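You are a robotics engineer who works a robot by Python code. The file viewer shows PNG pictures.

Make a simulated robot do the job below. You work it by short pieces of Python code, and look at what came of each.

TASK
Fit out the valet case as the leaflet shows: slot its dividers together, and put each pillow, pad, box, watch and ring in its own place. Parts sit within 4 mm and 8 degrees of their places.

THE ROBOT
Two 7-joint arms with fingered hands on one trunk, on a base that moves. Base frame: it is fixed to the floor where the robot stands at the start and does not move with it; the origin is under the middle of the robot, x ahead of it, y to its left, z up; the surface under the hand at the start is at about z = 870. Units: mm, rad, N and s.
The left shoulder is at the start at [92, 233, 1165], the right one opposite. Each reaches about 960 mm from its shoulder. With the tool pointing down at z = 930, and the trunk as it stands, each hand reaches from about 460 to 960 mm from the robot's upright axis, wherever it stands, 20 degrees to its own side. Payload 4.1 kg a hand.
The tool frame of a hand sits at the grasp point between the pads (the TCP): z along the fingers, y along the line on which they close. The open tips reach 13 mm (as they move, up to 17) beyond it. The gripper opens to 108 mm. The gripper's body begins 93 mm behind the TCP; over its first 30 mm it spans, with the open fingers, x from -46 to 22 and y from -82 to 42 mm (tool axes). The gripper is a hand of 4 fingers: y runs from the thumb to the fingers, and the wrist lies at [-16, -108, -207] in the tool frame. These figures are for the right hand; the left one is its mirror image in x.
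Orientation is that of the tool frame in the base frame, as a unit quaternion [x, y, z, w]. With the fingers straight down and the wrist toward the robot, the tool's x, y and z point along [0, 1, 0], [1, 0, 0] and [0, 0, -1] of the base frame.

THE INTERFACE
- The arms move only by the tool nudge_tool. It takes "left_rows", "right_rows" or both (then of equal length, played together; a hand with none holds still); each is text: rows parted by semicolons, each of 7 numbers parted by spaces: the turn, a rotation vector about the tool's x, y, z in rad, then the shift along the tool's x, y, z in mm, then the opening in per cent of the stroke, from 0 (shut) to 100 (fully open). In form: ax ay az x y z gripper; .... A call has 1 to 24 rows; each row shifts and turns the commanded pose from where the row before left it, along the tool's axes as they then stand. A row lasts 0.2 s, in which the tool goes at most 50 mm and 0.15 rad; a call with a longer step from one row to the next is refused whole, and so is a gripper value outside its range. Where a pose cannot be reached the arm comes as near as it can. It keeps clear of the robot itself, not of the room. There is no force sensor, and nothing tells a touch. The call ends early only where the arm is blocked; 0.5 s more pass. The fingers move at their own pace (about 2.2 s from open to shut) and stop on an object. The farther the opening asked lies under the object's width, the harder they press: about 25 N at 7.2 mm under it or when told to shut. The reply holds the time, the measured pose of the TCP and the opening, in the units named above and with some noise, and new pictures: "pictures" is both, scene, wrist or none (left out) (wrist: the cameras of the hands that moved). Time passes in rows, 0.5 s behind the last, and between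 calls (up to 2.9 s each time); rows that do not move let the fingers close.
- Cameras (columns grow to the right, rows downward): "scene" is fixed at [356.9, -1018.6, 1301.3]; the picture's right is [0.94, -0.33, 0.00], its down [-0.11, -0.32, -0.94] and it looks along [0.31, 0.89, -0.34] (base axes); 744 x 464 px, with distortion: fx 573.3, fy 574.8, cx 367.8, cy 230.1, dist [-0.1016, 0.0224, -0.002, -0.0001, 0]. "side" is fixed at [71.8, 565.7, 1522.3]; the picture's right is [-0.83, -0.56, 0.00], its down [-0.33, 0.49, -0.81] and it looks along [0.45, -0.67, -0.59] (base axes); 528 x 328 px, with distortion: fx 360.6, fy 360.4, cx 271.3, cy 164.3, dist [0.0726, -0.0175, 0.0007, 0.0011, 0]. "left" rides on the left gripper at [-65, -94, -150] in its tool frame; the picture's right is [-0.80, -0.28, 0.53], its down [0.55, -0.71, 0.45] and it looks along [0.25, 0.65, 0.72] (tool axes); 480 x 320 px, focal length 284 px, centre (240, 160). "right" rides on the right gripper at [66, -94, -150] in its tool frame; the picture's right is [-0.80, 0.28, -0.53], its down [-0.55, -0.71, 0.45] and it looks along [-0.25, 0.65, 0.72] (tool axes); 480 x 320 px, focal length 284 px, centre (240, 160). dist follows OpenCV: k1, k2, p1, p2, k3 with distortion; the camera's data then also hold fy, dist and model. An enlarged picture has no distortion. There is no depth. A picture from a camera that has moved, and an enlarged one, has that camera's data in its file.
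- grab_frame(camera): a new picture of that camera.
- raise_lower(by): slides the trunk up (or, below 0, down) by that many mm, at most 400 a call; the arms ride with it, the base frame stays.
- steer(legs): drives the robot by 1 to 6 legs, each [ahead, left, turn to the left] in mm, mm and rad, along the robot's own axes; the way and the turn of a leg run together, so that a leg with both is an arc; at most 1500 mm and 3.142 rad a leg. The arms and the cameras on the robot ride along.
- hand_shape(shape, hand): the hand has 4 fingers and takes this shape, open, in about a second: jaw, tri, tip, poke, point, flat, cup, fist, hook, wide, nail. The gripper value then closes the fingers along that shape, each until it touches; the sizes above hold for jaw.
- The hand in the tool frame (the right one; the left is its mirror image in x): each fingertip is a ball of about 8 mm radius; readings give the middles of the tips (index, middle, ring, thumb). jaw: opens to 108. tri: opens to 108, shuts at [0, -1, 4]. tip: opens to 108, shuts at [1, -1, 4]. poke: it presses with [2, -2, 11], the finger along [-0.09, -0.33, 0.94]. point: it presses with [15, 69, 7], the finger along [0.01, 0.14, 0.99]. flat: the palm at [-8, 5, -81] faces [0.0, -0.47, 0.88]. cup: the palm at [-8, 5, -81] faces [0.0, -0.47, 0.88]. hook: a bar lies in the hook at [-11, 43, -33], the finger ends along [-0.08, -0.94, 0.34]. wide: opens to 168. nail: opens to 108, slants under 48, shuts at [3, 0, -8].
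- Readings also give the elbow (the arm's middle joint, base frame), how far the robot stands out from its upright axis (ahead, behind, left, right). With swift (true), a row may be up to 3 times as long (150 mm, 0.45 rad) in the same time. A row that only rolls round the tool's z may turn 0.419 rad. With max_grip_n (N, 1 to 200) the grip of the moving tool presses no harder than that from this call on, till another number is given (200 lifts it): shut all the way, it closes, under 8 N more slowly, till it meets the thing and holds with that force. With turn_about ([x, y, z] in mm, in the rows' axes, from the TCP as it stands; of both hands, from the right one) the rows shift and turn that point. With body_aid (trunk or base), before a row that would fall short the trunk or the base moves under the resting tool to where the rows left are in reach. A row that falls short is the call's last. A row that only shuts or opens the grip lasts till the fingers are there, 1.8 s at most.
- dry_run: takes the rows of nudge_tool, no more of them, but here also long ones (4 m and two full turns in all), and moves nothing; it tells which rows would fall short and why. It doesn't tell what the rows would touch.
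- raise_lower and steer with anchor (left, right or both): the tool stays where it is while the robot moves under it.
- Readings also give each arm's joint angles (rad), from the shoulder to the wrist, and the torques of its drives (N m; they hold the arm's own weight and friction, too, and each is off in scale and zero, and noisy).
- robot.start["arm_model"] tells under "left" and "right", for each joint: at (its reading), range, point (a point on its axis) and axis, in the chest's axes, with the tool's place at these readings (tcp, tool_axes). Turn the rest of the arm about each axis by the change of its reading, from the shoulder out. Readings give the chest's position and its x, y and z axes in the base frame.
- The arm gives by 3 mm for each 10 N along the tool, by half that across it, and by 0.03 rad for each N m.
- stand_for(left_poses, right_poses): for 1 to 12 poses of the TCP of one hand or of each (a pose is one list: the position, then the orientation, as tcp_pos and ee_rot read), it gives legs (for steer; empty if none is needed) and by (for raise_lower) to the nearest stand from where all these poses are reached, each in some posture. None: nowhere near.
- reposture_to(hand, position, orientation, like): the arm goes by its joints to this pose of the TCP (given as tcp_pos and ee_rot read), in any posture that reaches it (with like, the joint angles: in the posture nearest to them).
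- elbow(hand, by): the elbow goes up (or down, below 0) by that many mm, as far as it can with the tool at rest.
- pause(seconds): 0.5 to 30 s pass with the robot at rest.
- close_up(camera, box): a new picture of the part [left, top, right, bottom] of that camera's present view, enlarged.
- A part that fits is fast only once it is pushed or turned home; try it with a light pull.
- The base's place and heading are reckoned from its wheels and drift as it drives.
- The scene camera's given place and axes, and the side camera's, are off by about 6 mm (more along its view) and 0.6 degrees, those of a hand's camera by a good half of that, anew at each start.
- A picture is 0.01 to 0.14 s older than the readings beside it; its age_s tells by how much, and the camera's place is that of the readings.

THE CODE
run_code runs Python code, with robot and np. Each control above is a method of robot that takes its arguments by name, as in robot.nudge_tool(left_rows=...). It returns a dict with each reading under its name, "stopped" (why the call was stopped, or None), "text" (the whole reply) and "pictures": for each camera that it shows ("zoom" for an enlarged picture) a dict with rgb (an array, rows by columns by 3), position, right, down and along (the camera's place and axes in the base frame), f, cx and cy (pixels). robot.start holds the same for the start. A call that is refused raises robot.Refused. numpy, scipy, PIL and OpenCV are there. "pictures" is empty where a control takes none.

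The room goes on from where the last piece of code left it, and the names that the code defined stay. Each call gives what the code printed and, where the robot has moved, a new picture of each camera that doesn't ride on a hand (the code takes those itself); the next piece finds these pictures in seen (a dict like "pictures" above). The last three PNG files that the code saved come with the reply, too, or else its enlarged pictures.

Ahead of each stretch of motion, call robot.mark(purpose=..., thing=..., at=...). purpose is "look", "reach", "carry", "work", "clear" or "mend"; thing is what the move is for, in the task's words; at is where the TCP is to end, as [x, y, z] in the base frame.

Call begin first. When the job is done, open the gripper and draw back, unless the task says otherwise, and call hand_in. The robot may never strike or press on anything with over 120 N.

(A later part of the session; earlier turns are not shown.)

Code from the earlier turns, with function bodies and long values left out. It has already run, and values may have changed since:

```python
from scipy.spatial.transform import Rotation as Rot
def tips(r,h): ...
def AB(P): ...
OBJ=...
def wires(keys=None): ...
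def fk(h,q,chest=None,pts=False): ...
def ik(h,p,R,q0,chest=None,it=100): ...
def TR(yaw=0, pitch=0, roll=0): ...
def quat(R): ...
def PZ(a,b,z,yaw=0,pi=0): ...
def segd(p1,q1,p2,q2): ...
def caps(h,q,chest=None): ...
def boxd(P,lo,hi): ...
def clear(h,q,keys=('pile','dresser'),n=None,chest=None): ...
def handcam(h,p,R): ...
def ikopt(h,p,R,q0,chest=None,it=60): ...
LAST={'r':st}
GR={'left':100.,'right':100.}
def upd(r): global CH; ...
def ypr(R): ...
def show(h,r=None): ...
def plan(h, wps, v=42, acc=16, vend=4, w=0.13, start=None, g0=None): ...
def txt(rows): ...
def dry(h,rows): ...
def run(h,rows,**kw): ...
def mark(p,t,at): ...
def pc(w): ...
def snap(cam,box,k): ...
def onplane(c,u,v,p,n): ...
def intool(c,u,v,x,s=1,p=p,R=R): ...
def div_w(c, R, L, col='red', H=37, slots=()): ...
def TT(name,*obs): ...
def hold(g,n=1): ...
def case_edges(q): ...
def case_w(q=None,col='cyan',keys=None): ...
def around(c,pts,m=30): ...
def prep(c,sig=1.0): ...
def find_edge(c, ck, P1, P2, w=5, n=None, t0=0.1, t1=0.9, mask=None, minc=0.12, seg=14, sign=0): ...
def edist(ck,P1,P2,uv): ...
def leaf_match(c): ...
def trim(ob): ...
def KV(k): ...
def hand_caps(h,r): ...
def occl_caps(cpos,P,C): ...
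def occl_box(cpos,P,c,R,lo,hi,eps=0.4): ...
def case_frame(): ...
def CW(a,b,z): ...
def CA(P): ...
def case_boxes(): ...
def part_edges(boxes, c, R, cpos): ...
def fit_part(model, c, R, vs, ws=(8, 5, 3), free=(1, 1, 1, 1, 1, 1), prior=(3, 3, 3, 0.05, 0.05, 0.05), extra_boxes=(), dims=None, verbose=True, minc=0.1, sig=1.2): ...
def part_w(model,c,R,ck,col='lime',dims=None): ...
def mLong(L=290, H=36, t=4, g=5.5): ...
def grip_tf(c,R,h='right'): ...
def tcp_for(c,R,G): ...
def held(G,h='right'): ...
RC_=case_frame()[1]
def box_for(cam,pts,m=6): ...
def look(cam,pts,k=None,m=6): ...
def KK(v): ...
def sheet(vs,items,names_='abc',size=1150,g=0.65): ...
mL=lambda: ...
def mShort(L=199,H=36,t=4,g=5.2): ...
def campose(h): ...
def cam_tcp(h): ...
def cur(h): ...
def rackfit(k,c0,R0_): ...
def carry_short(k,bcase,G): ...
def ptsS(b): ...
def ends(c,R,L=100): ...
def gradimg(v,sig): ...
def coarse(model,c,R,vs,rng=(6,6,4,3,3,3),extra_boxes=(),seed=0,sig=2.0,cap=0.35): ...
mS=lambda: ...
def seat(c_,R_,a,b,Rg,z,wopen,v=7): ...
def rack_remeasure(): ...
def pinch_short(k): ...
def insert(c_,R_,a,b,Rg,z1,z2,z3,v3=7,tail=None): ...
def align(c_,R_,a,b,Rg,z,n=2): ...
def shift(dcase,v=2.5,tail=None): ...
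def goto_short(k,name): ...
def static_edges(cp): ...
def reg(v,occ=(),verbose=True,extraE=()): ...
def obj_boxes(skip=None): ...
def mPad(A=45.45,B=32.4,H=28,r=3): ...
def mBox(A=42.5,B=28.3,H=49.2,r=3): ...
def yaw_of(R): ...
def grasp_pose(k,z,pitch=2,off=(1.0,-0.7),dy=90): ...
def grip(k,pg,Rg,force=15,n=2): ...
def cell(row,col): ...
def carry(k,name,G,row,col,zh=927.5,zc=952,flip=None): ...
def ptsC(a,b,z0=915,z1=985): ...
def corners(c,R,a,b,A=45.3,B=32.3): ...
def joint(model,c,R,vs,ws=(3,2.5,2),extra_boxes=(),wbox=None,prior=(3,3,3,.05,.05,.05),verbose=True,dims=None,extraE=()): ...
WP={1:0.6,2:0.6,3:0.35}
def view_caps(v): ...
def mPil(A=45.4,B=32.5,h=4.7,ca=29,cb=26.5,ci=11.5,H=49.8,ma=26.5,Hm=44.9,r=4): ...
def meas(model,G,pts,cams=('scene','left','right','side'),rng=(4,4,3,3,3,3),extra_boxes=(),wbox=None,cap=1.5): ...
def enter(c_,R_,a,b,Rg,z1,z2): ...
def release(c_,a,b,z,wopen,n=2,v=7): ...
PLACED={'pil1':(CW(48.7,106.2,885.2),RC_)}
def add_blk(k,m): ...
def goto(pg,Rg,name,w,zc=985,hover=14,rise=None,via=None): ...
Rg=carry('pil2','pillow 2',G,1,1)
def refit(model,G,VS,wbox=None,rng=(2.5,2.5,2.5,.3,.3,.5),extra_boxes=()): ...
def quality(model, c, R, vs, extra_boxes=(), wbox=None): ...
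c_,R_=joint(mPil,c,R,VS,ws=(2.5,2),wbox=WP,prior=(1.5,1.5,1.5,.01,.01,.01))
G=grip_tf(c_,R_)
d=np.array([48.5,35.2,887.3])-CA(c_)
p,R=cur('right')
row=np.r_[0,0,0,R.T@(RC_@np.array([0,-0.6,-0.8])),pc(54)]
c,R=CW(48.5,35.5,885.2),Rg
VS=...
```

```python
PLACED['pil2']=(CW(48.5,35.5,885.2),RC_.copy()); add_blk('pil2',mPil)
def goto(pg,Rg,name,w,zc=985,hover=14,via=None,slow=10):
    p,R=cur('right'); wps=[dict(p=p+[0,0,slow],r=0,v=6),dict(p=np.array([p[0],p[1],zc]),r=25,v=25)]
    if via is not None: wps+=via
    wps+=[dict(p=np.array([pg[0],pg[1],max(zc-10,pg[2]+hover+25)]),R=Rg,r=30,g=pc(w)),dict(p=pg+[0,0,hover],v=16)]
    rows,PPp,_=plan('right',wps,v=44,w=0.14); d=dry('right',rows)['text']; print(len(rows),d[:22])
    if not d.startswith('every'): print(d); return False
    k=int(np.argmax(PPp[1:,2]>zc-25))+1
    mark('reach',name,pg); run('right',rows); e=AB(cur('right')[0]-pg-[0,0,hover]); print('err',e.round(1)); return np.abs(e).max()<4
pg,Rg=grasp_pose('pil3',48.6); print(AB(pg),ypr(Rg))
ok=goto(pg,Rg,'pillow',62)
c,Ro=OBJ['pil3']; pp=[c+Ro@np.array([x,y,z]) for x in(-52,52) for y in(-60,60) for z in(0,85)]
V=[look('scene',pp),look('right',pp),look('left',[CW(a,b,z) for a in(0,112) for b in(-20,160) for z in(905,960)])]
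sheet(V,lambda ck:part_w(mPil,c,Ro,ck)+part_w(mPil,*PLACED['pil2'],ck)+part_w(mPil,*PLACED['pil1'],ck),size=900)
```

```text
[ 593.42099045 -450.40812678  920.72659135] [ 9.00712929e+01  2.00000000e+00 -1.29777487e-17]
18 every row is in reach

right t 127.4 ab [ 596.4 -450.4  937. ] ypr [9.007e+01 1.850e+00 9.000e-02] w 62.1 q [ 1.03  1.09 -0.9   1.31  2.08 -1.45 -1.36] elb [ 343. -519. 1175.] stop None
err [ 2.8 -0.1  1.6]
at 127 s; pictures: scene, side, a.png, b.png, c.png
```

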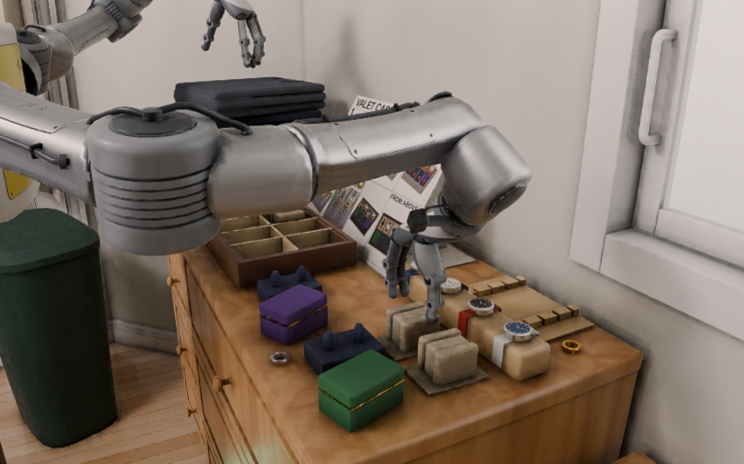

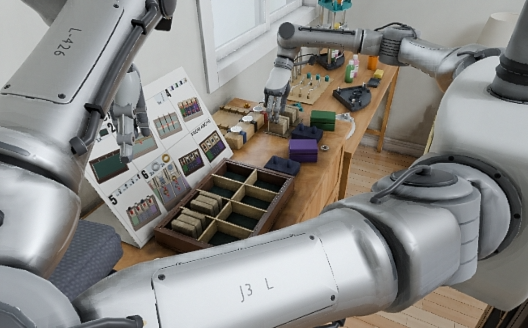

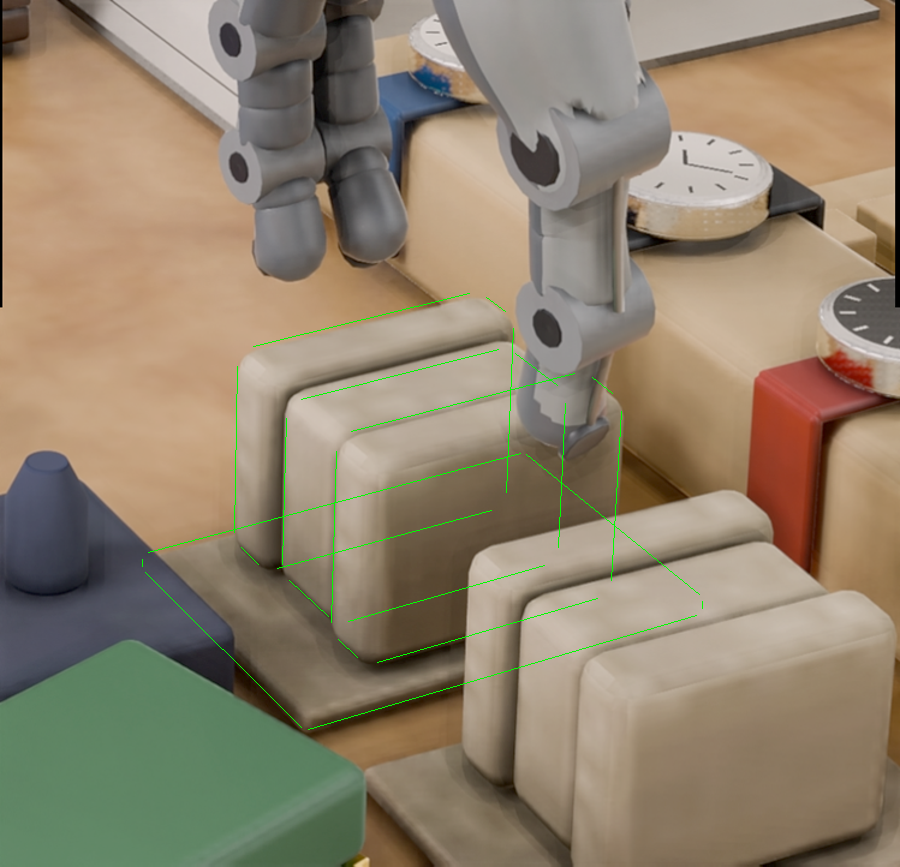

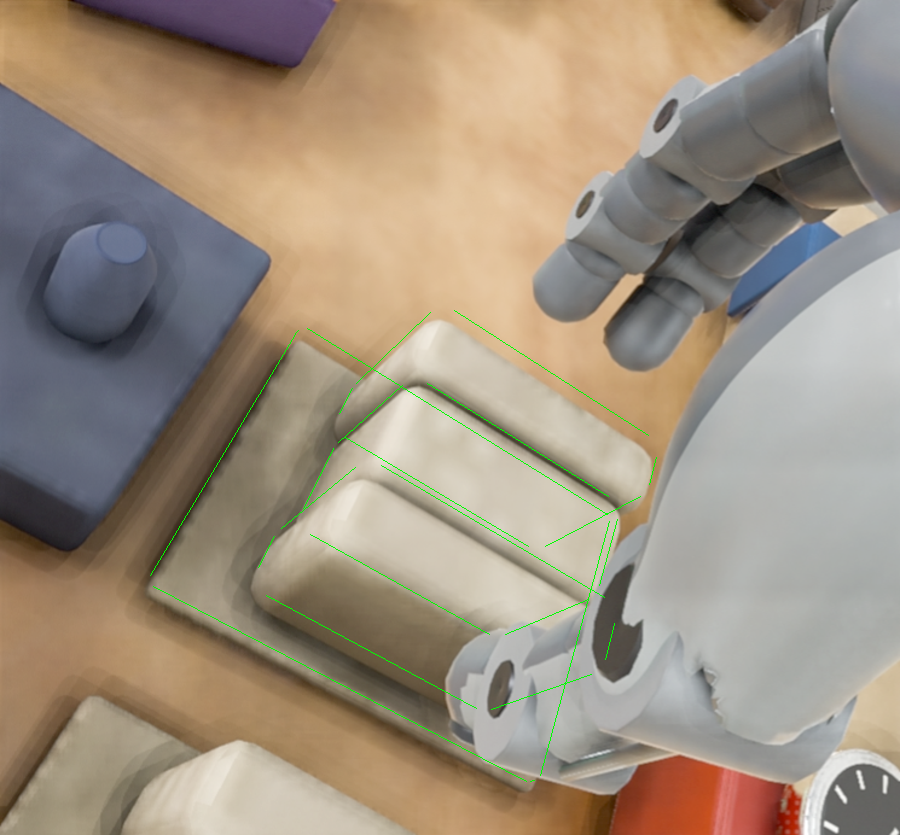

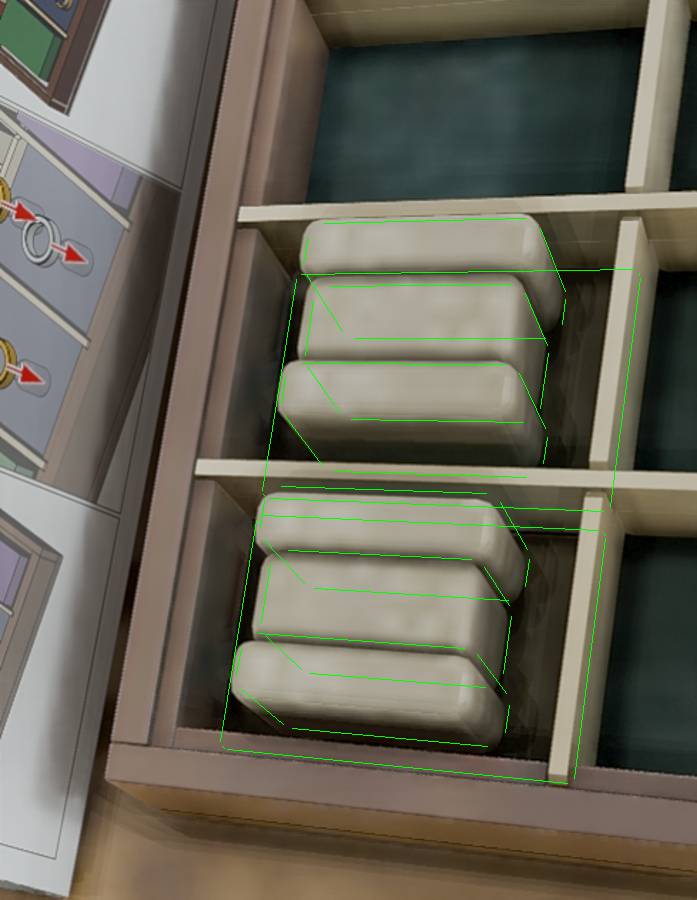

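```python
G=grip('pil3',pg,Rg)
```

```text
right t 129.7 ab [ 592.9 -449.8  921.1] ypr [9.007e+01 1.850e+00 9.000e-02] w 48.6 q [ 1.    1.09 -0.9   1.31  2.07 -1.43 -1.38] elb [ 342. -519. 1170.] stop None
[[8.6, 32.3, 4.1], [-10.4, 32.8, 3.8], [-27.0, -6.9, -63.1], [-2.9, -32.8, 3.8]]
coarse [-0.5   1.05  1.    1.26  0.84  0.34] score 0.93 (start 0.87)
fit n=70 med=0.57 in=0.96 case [  55.44 -430.64  873.98] ab [ 593.6 -449.7  874. ] rot(deg xyz vs case) [ 1.25  0.48 -0.53] {} sd [0.238 0.274 0.15  0.004 0.006 0.005]
G [-0.3 -1.7 47. ]
at 130 s; pictures: scene, side, a.png, b.png, c.png
```

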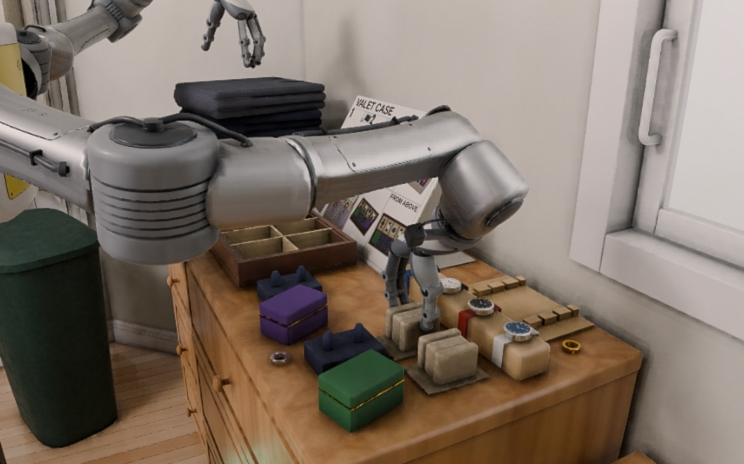

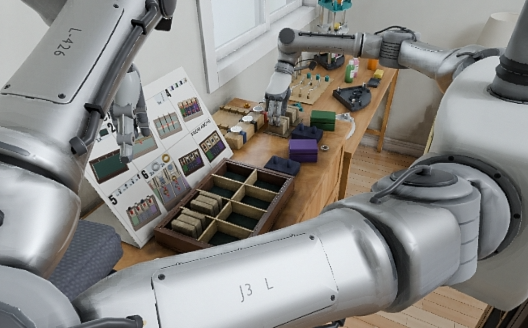

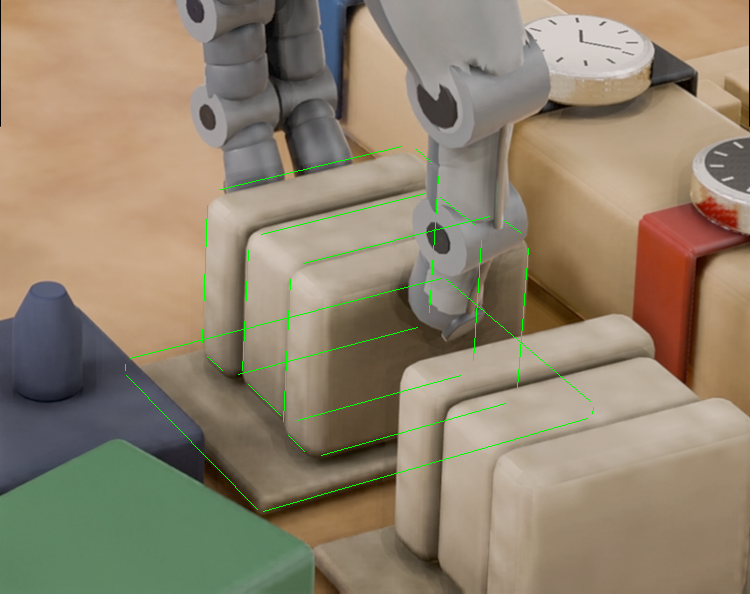

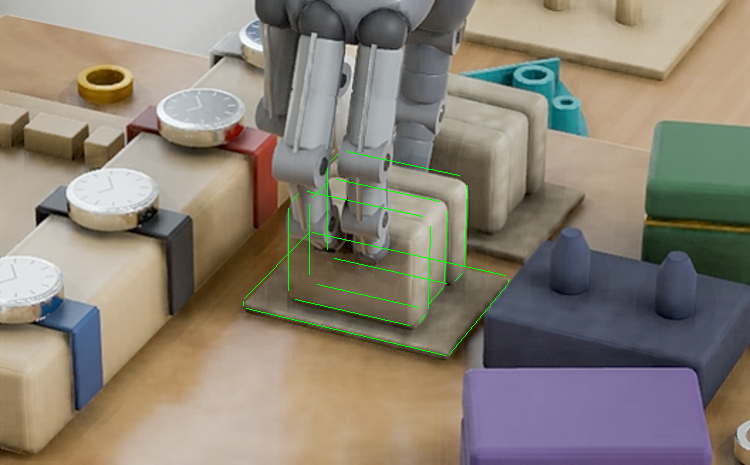

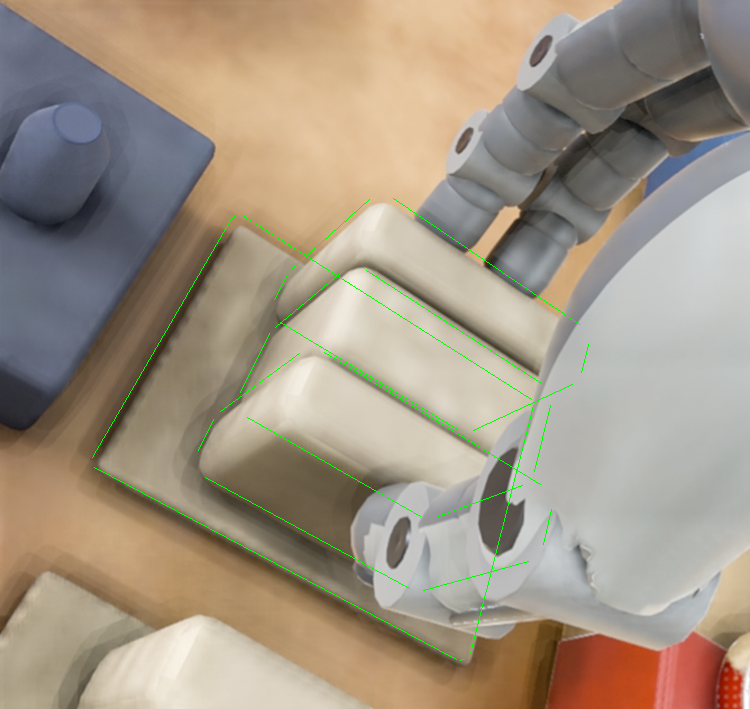

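```python
def meas2(model,G,pts,wbox=None,starts=((0,0,0),(0,0,-2),(0,0,2),(1.5,0,0),(-1.5,0,0),(0,1.5,0),(0,-1.5,0)),prior=(3,3,3,.012,.012,.02),cams=('scene','left','right','side')):
    c,R=held(G) if isinstance(G,tuple) else G
    VS=[snap('right',[0,20,400,320],3) if cam=='right' else look(cam,pts if cam!='left' else [CW(a,b,z) for a in(-112,112) for b in(-160,160) for z in(905,960)]) for cam in cams]
    B=model()['boxes']; occ=[(c,R,np.array(b[0])-4,np.array(b[1])+4) for b in B]
    for v in VS:
        if v['cam'] in('left','right'): reg(v,occ,verbose=False)
    print('pred',CA(c).round(2),np.degrees(Rot.from_matrix(RC_.T@R).as_euler('xyz')).round(2))
    K0=[v.get('_k') for v in VS]; out=[]
    for s in starts:
        for v,k in zip(VS,K0):
            if k is not None: v['_k']=k
        c1,R1=joint(model,c+RC_@np.array(s,float),R,VS,wbox=wbox,ws=(3,2.5,2),prior=prior,verbose=False)
        q=quality(model,c1,R1,VS); out.append((q[0],c1,R1,[v.get('_k') for v in VS]))
        print(s,CA(c1).round(2),np.degrees(Rot.from_matrix(RC_.T@R1).as_euler('xyz')).round(2),round(q[0],3),q[1])
    out.sort(key=lambda x:-x[0]); _,c1,R1,ks=out[0]
    for v,k in zip(VS,ks):
        if k is not None: v['_k']=k
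    c1,R1=joint(model,c1,R1,VS,wbox=wbox,ws=(2,),prior=prior)
    return c1,R1,VS
G=(G[0]+[0,0,0.8],G[1]); OBJ.pop('pil3')
Rg=carry('pil3','pillow',G,1,2,zh=926.5)
import time; t0=time.time()
c_,R_,VS=meas2(mPil,G,ptsC(*cell(1,2),905,985),wbox=WP); print(time.time()-t0)
sheet(VS[:3],lambda ck:part_w(mPil,c_,R_,ck))
```

```text
[581.2 -53.4 974.4] [90.6  0.6 -0.5]
17 every row is in reach

right t 134.3 ab [579.6 -54.3 972.9] ypr [90.54  0.77 -0.4 ] w 47.3 q [ 1.28  0.7  -1.13  1.83  1.7  -1.04 -0.44] elb [ 442. -382. 1177.] stop None
pred [ 46.81 -35.34 925.84] [ 0.19  0.08 -0.02]
(0, 0, 0) [ 47.49 -35.97 925.56] [-0.9   0.11 -0.13] 1.965 {'scene': 1.32, 'left': 2.44, 'right': 2.08, 'side': 2.16}
(0, 0, -2) [ 47.1  -35.79 924.91] [ 0.19  0.51 -0.17] 1.591 {'scene': 0.77, 'left': 1.83, 'right': 1.85, 'side': 2.05}
(0, 0, 2) [ 47.2  -34.51 928.15] [ 0.4   0.23 -0.34] 1.259 {'scene': 0.71, 'left': 2.12, 'right': 1.07, 'side': 1.27}
(1.5, 0, 0) [ 47.59 -35.91 925.55] [-0.83  0.09  0.07] 1.973 {'scene': 1.31, 'left': 2.34, 'right': 2.34, 'side': 2.05}
(-1.5, 0, 0) [ 45.   -35.92 925.56] [-0.83  0.07  0.06] 1.066 {'scene': 0.67, 'left': 1.21, 'right': 1.31, 'side': 1.16}
(0, 1.5, 0) [ 47.   -34.96 926.02] [-0.07  0.27 -0.21] 1.433 {'scene': 1.08, 'left': 1.78, 'right': 0.7, 'side': 2.14}
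(0, -1.5, 0) [ 46.97 -37.43 926.13] [-1.07  0.32  0.11] 1.305 {'scene': 1.33, 'left': 1.31, 'right': 0.98, 'side': 1.57}
joint [ 47.59 -35.91 925.55] [-0.85  0.09  0.06] {'scene': (56, 0.56), 'left': (53, 0.26), 'right': (61, 0.47), 'side': (44, 0.69)} {'left': (341, [-0.2, 0.3, -0.0]), 'right': (198, [0.4, -0.7, -0.1])} {}
88.12032079696655
at 134 s; pictures: scene, side, a.png, b.png, c.png
```

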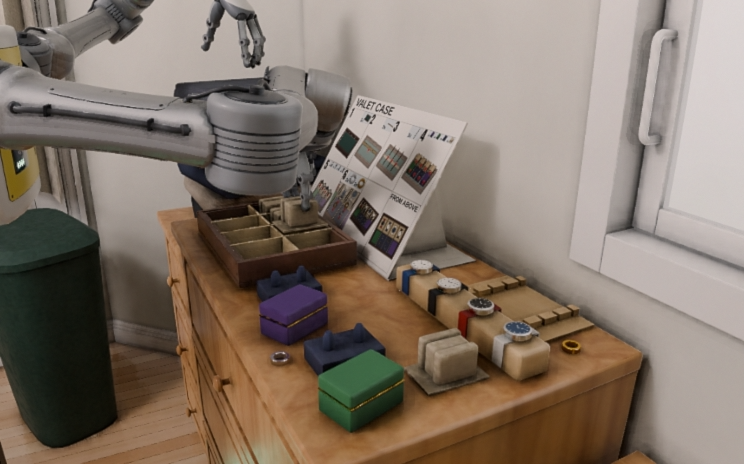

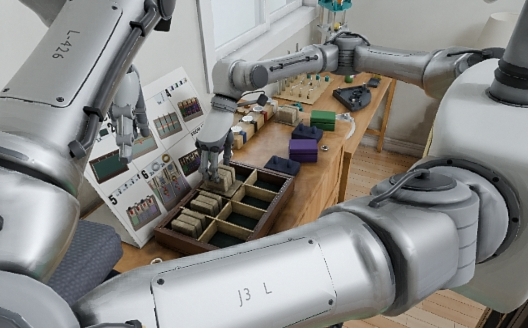

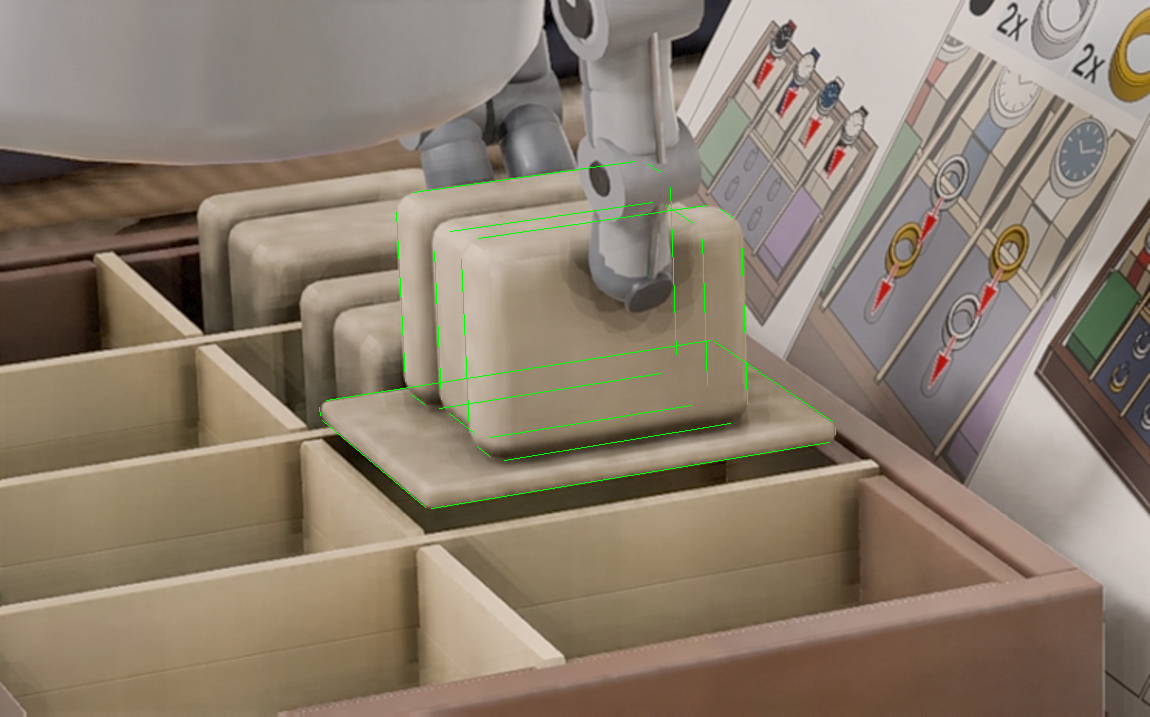

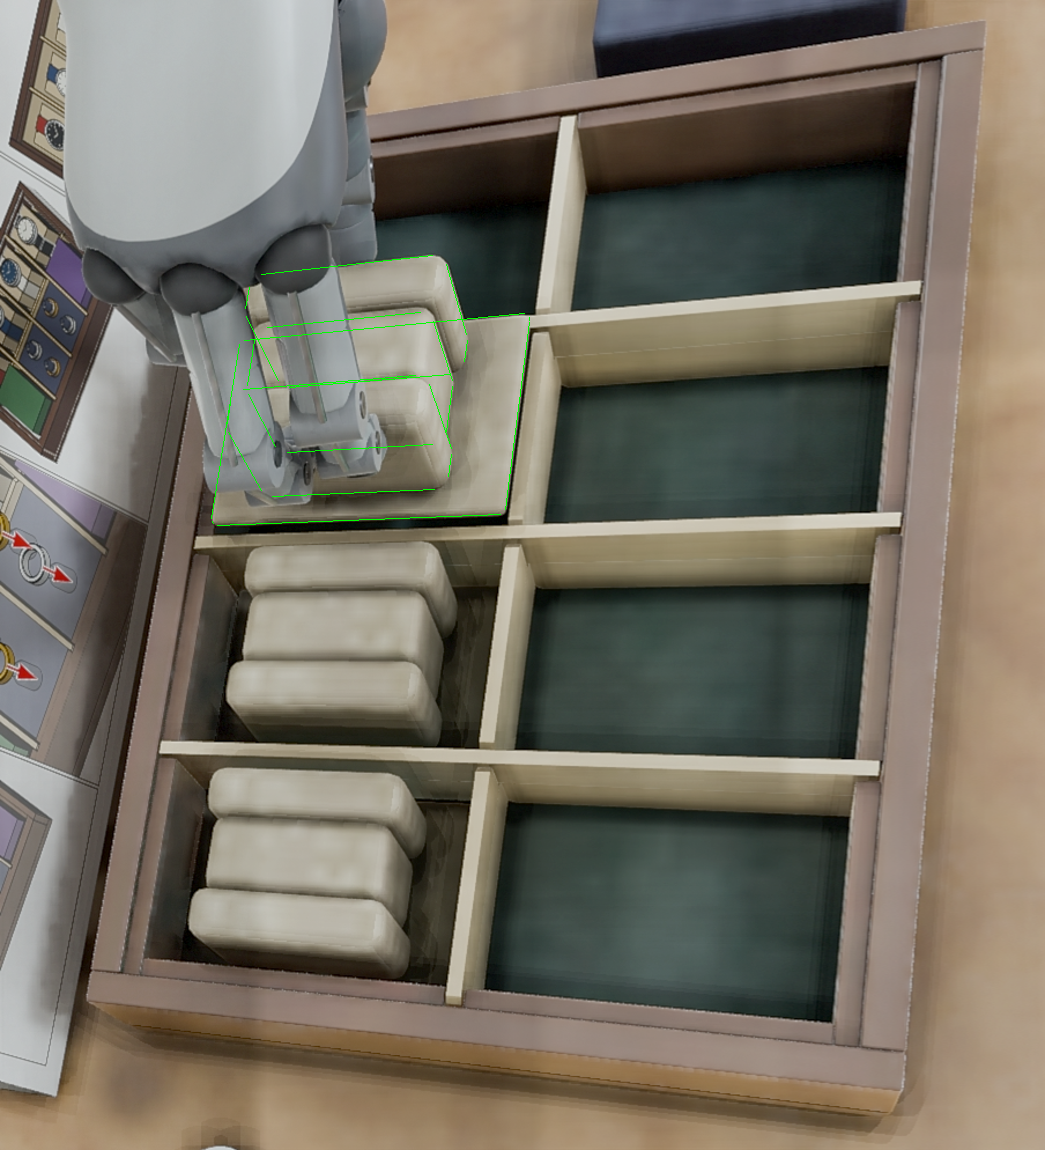

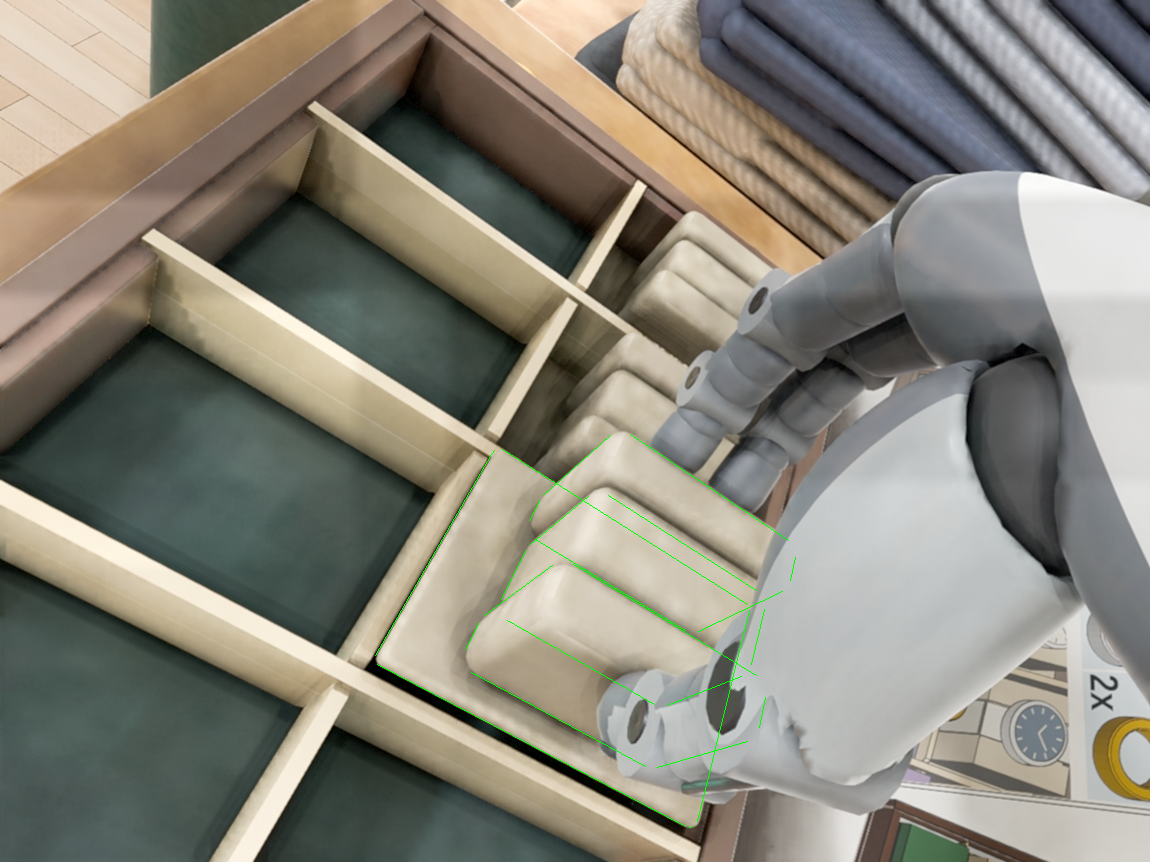

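```python
def check_in(model,G,a,b,wbox=None,z0=905,z1=975):
    c,R=held(G); print('pred',CA(c).round(2))
    VS=[look('scene',ptsC(a,b,z0,z1)),look('left',[CW(a_,b_,z) for a_ in(-112,112) for b_ in(-160,160) for z in(905,960)]),snap('right',[0,20,400,320],3),look('side',ptsC(a,b,z0,z1))]
    B=model()['boxes']; occ=[(c,R,np.array(x[0])-4,np.array(x[1])+4) for x in B]
    for v in VS:
        if v['cam'] in('left','right'): reg(v,occ,verbose=False)
    c1,R1=joint(model,c,R,VS,ws=(2.5,2),wbox=wbox,prior=(1.5,1.5,1.5,.01,.01,.01)); print(quality(model,c1,R1,VS))
    sheet(VS[:3],lambda ck:part_w(model,c1,R1,ck),size=1000); return c1,R1,VS
G=enter(c_,R_,48.6,-35.5,Rg,923,913.5)
c_,R_,VS=check_in(mPil,G,*cell(1,2),wbox=WP)
```

```text
right t 135.8 ab [579.5 -53.6 962.6] ypr [90.65  1.11 -0.55] w 47.3 q [ 1.26  0.7  -1.13  1.83  1.69 -1.02 -0.45] elb [ 441. -382. 1168.] stop None
pred [ 47.82 -36.06 914.12]
joint [ 47.96 -36.07 913.46] [-0.33  0.2  -0.54] {'scene': (39, 0.93), 'left': (28, 0.5), 'right': (22, 1.1), 'side': (27, 0.54)} {'left': (346, [0.0, 0.3, -0.0]), 'right': (227, [1.4, -0.2, 0.7])} {}
(1.2611119175287218, {'scene': 1.15, 'left': 1.57, 'right': 0.66, 'side': 1.67})
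at 136 s; pictures: scene, side, a.png, b.png, c.png
```

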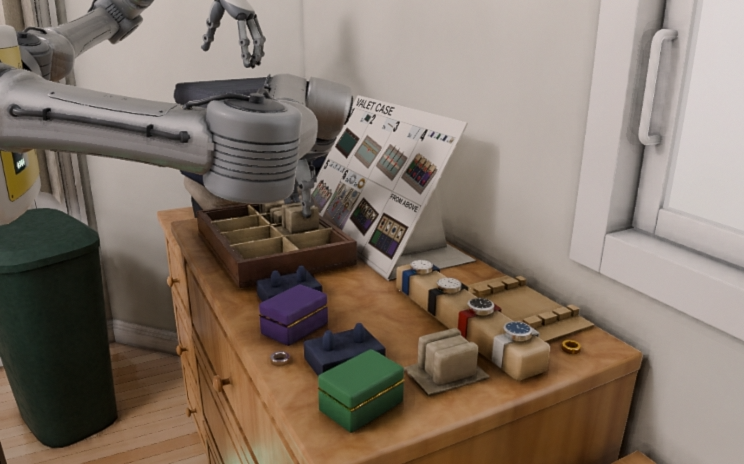

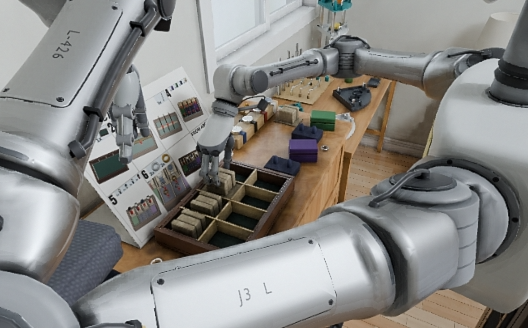

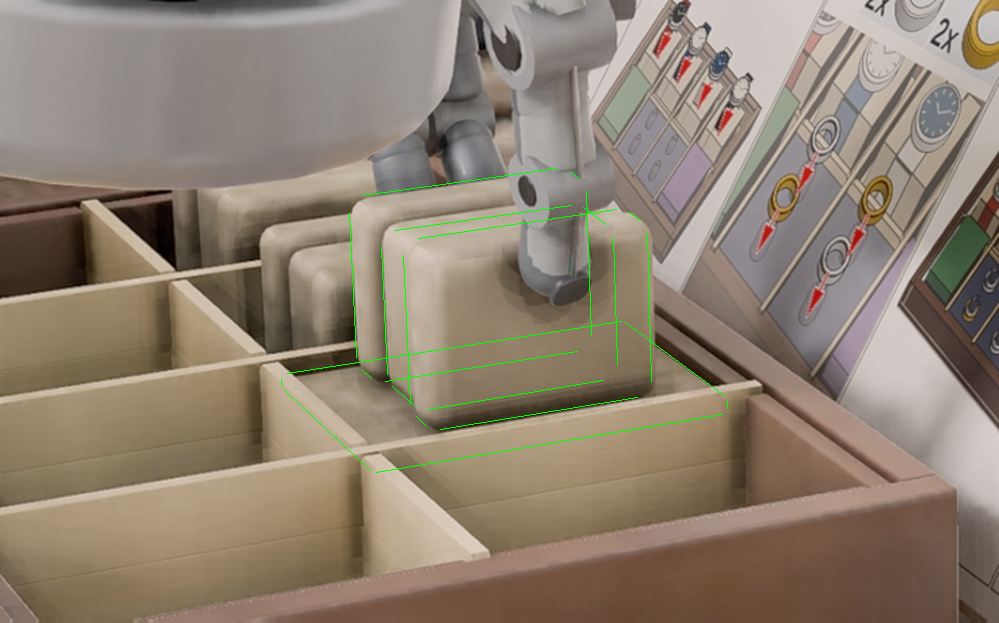

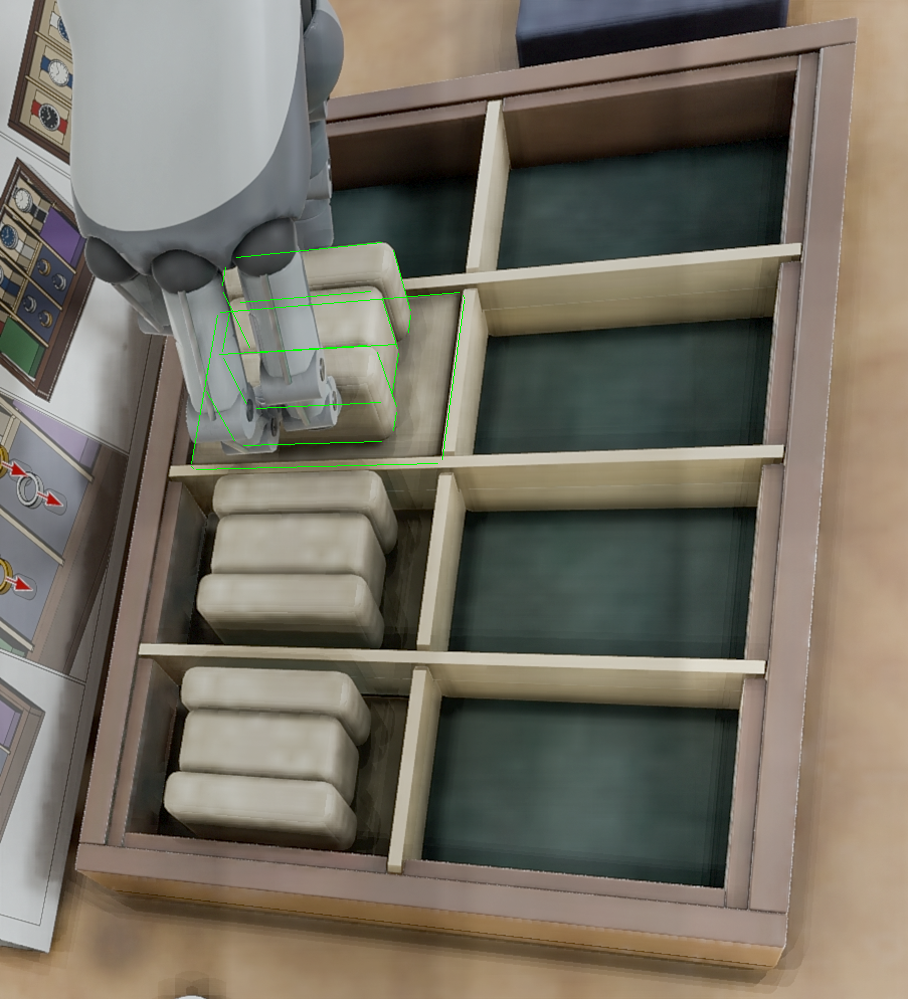

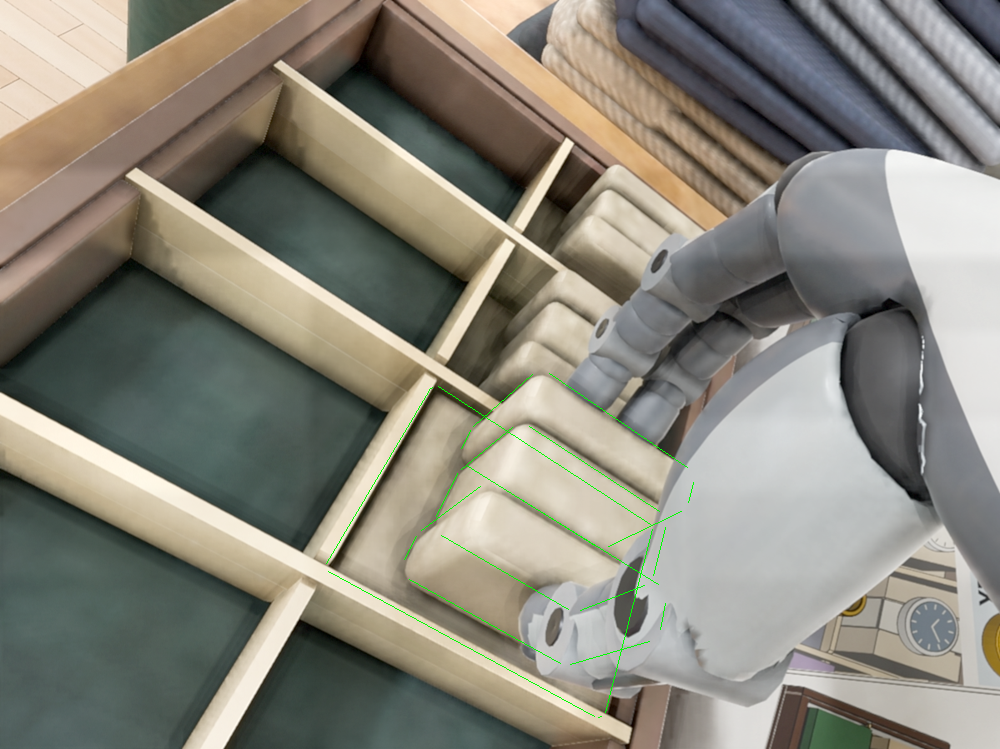

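```python
release(c_,48.4,-35.9,888.0,54)
print(LAST['r']['right_fingertips'])
c,R=CW(48.5,-35.5,885.2),Rg
VS=[look('scene',ptsC(48.5,-35.5,905,975)),look('left',[CW(a,b,z) for a in(0,112) for b in(-100,90) for z in(905,960)]),look('side',ptsC(48.5,0,905,975))]
sheet(VS,lambda ck:part_w(mPil,c,R,ck),size=800)
```

```text
right t 138.1 ab [580.5 -54.9 936. ] ypr [90.43  1.33 -0.68] w 55.1 q [ 1.22  0.68 -1.15  1.81  1.66 -1.   -0.48] elb [ 440. -378. 1150.] stop None
[[10.2, 33.5, 3.9], [-9.1, 32.9, 4.1], [-27.7, -4.8, -71.4], [-4.2, -36.9, 3.1]]
at 138 s; pictures: scene, side, a.png, b.png, c.png
```

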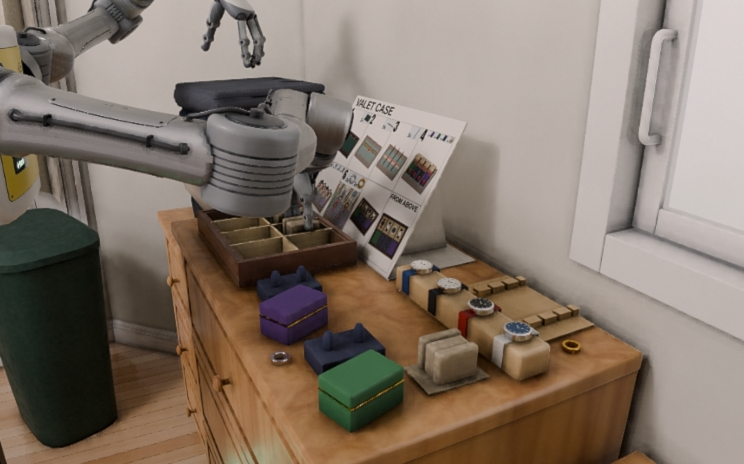

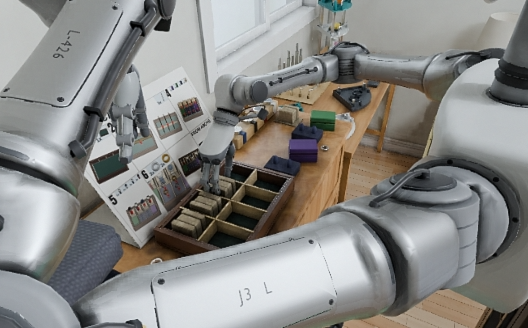

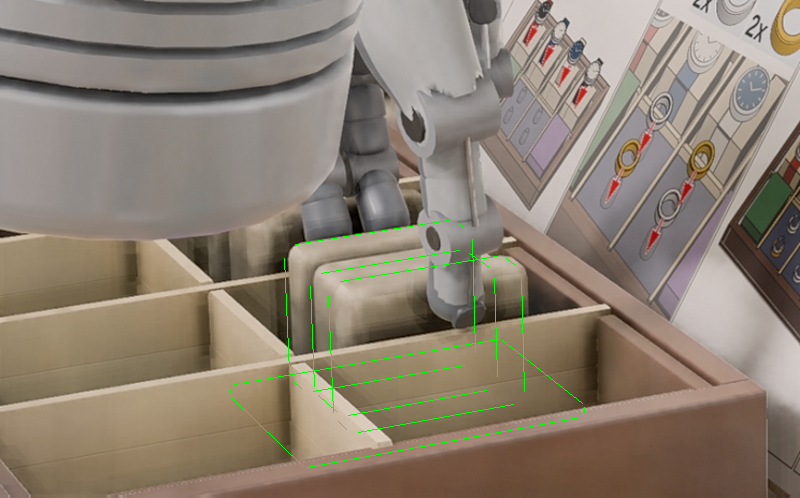

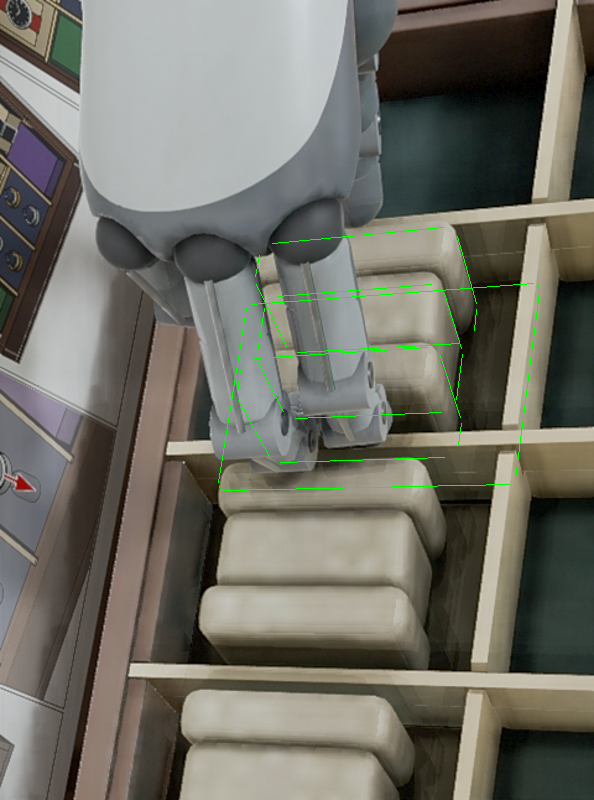

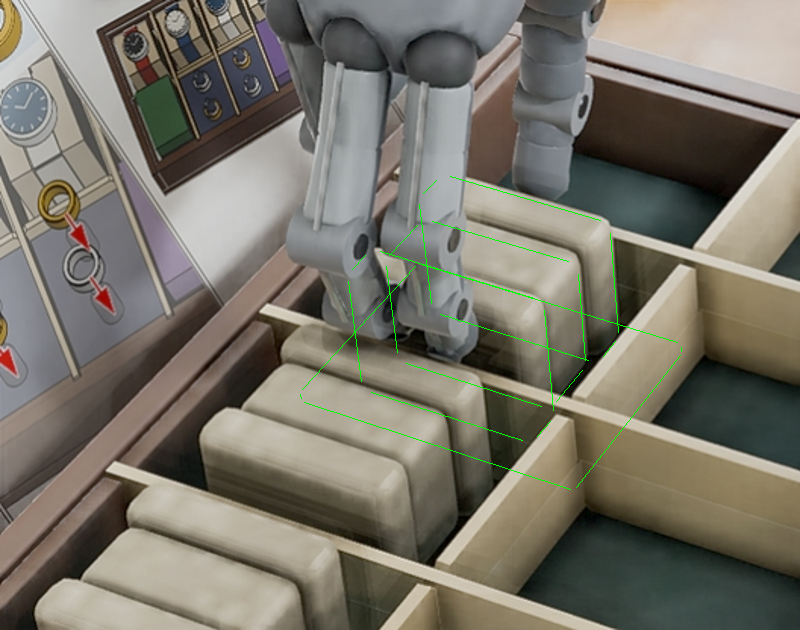

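```python
PLACED['pil3']=(CW(48.5,-35.7,885.2),RC_.copy()); add_blk('pil3',mPil)
pg,Rg=grasp_pose('pil4',48.6); print(AB(pg),ypr(Rg))
ok=goto(pg,Rg,'pillow',64)
c,Ro=OBJ['pil4']; pp=[c+Ro@np.array([x,y,z]) for x in(-52,52) for y in(-60,60) for z in(0,85)]
V=[look('scene',pp),look('right',pp),look('left',[CW(a,b,z) for a in(0,112) for b in(-160,160) for z in(905,960)])]
sheet(V,lambda ck:part_w(mPil,c,Ro,ck)+part_w(mPil,*PLACED['pil3'],ck),size=800)
```

```text
[ 592.96281674 -535.63366926  920.72659135] [ 8.75772865e+01  2.00000000e+00 -2.23298389e-16]
19 every row is in reach

right t 143.0 ab [ 593.3 -535.4  934.6] ypr [88.12  1.84  0.13] w 63.3 q [ 1.06  1.08 -0.88  1.02  2.09 -1.59 -1.55] elb [ 353. -512. 1171.] stop None
err [ 1.7  0.3 -0.1]
at 143 s; pictures: scene, side, a.png, b.png, c.png
```

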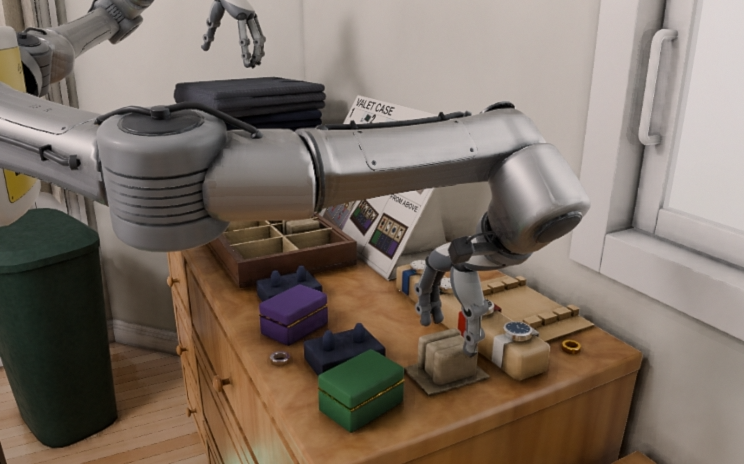

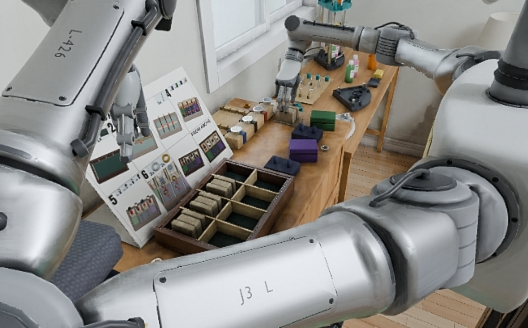

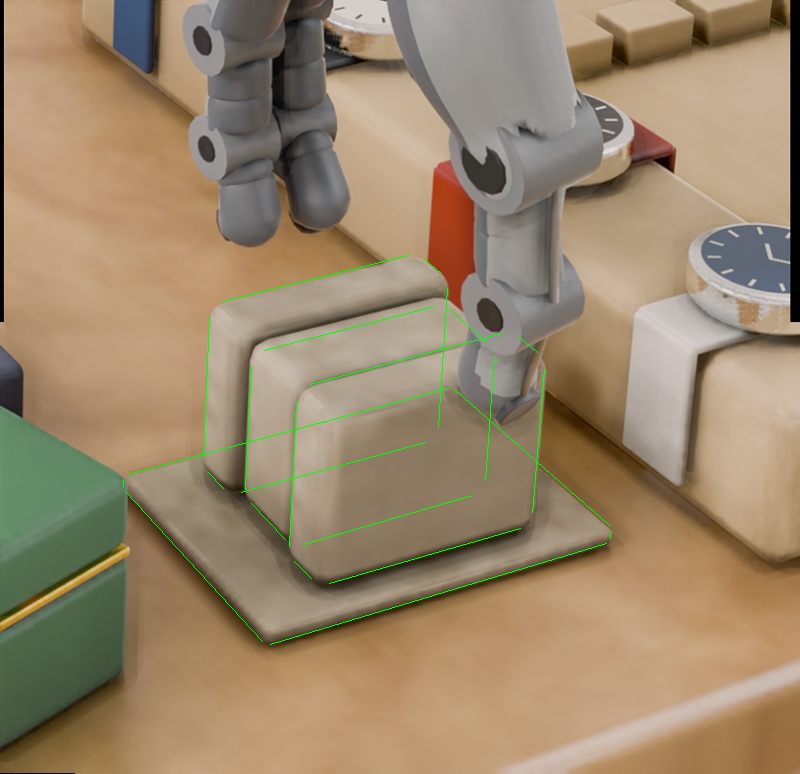

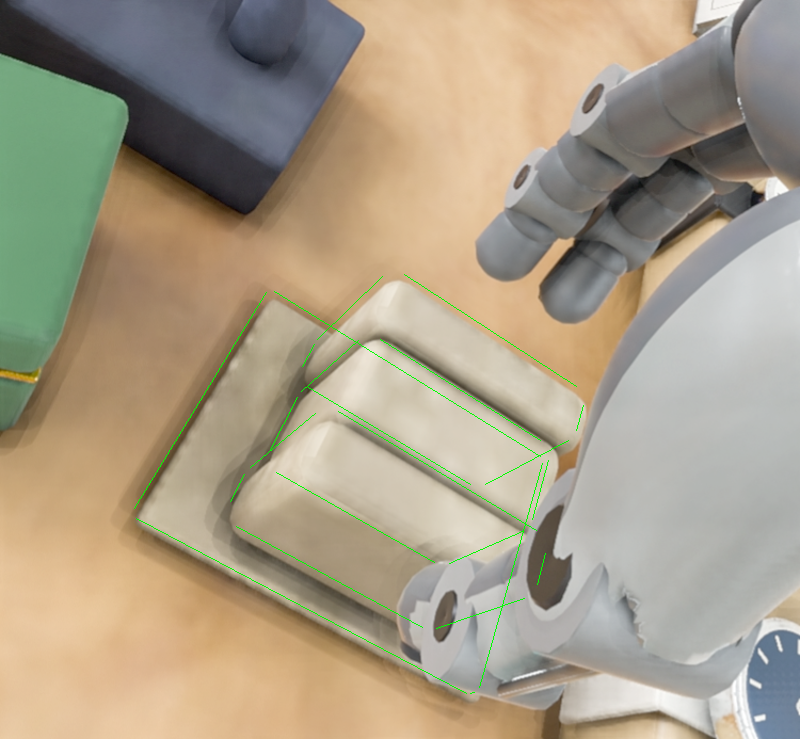

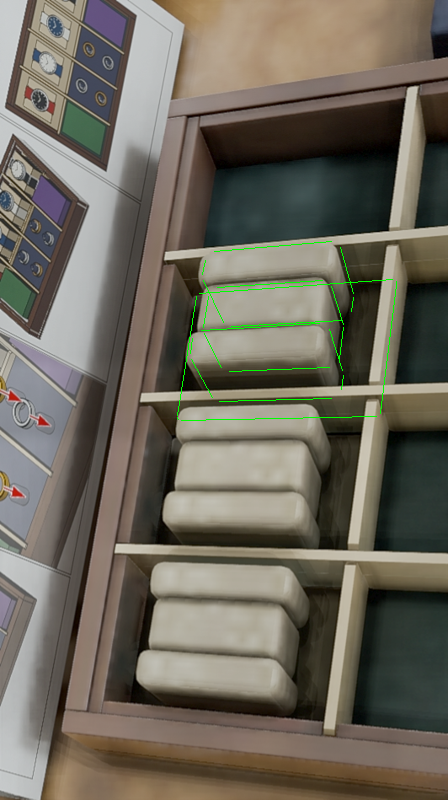

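```python
G=grip('pil4',pg,Rg)
```

```text
right t 145.2 ab [ 592.4 -536.4  920.8] ypr [87.43  2.29 -0.  ] w 49.4 q [ 1.04  1.07 -0.88  1.02  2.08 -1.57 -1.56] elb [ 352. -514. 1167.] stop None
[[9.5, 32.3, 4.3], [-9.7, 32.1, 3.8], [-26.7, -8.8, -63.3], [-2.2, -33.4, 3.0]]
coarse [-0.49  1.86  0.97  0.21  0.98  0.82] score 0.92 (start 0.85)
fit n=96 med=1.11 in=0.79 case [  54.31 -514.48  872.89] ab [ 593.4 -533.5  872.9] rot(deg xyz vs case) [-0.77  1.34 -2.7 ] {} sd [0.218 0.313 0.21  0.005 0.003 0.004]
G [-0.7  0.2 47.7]
at 145 s; pictures: scene, side, a.png, b.png, c.png
```

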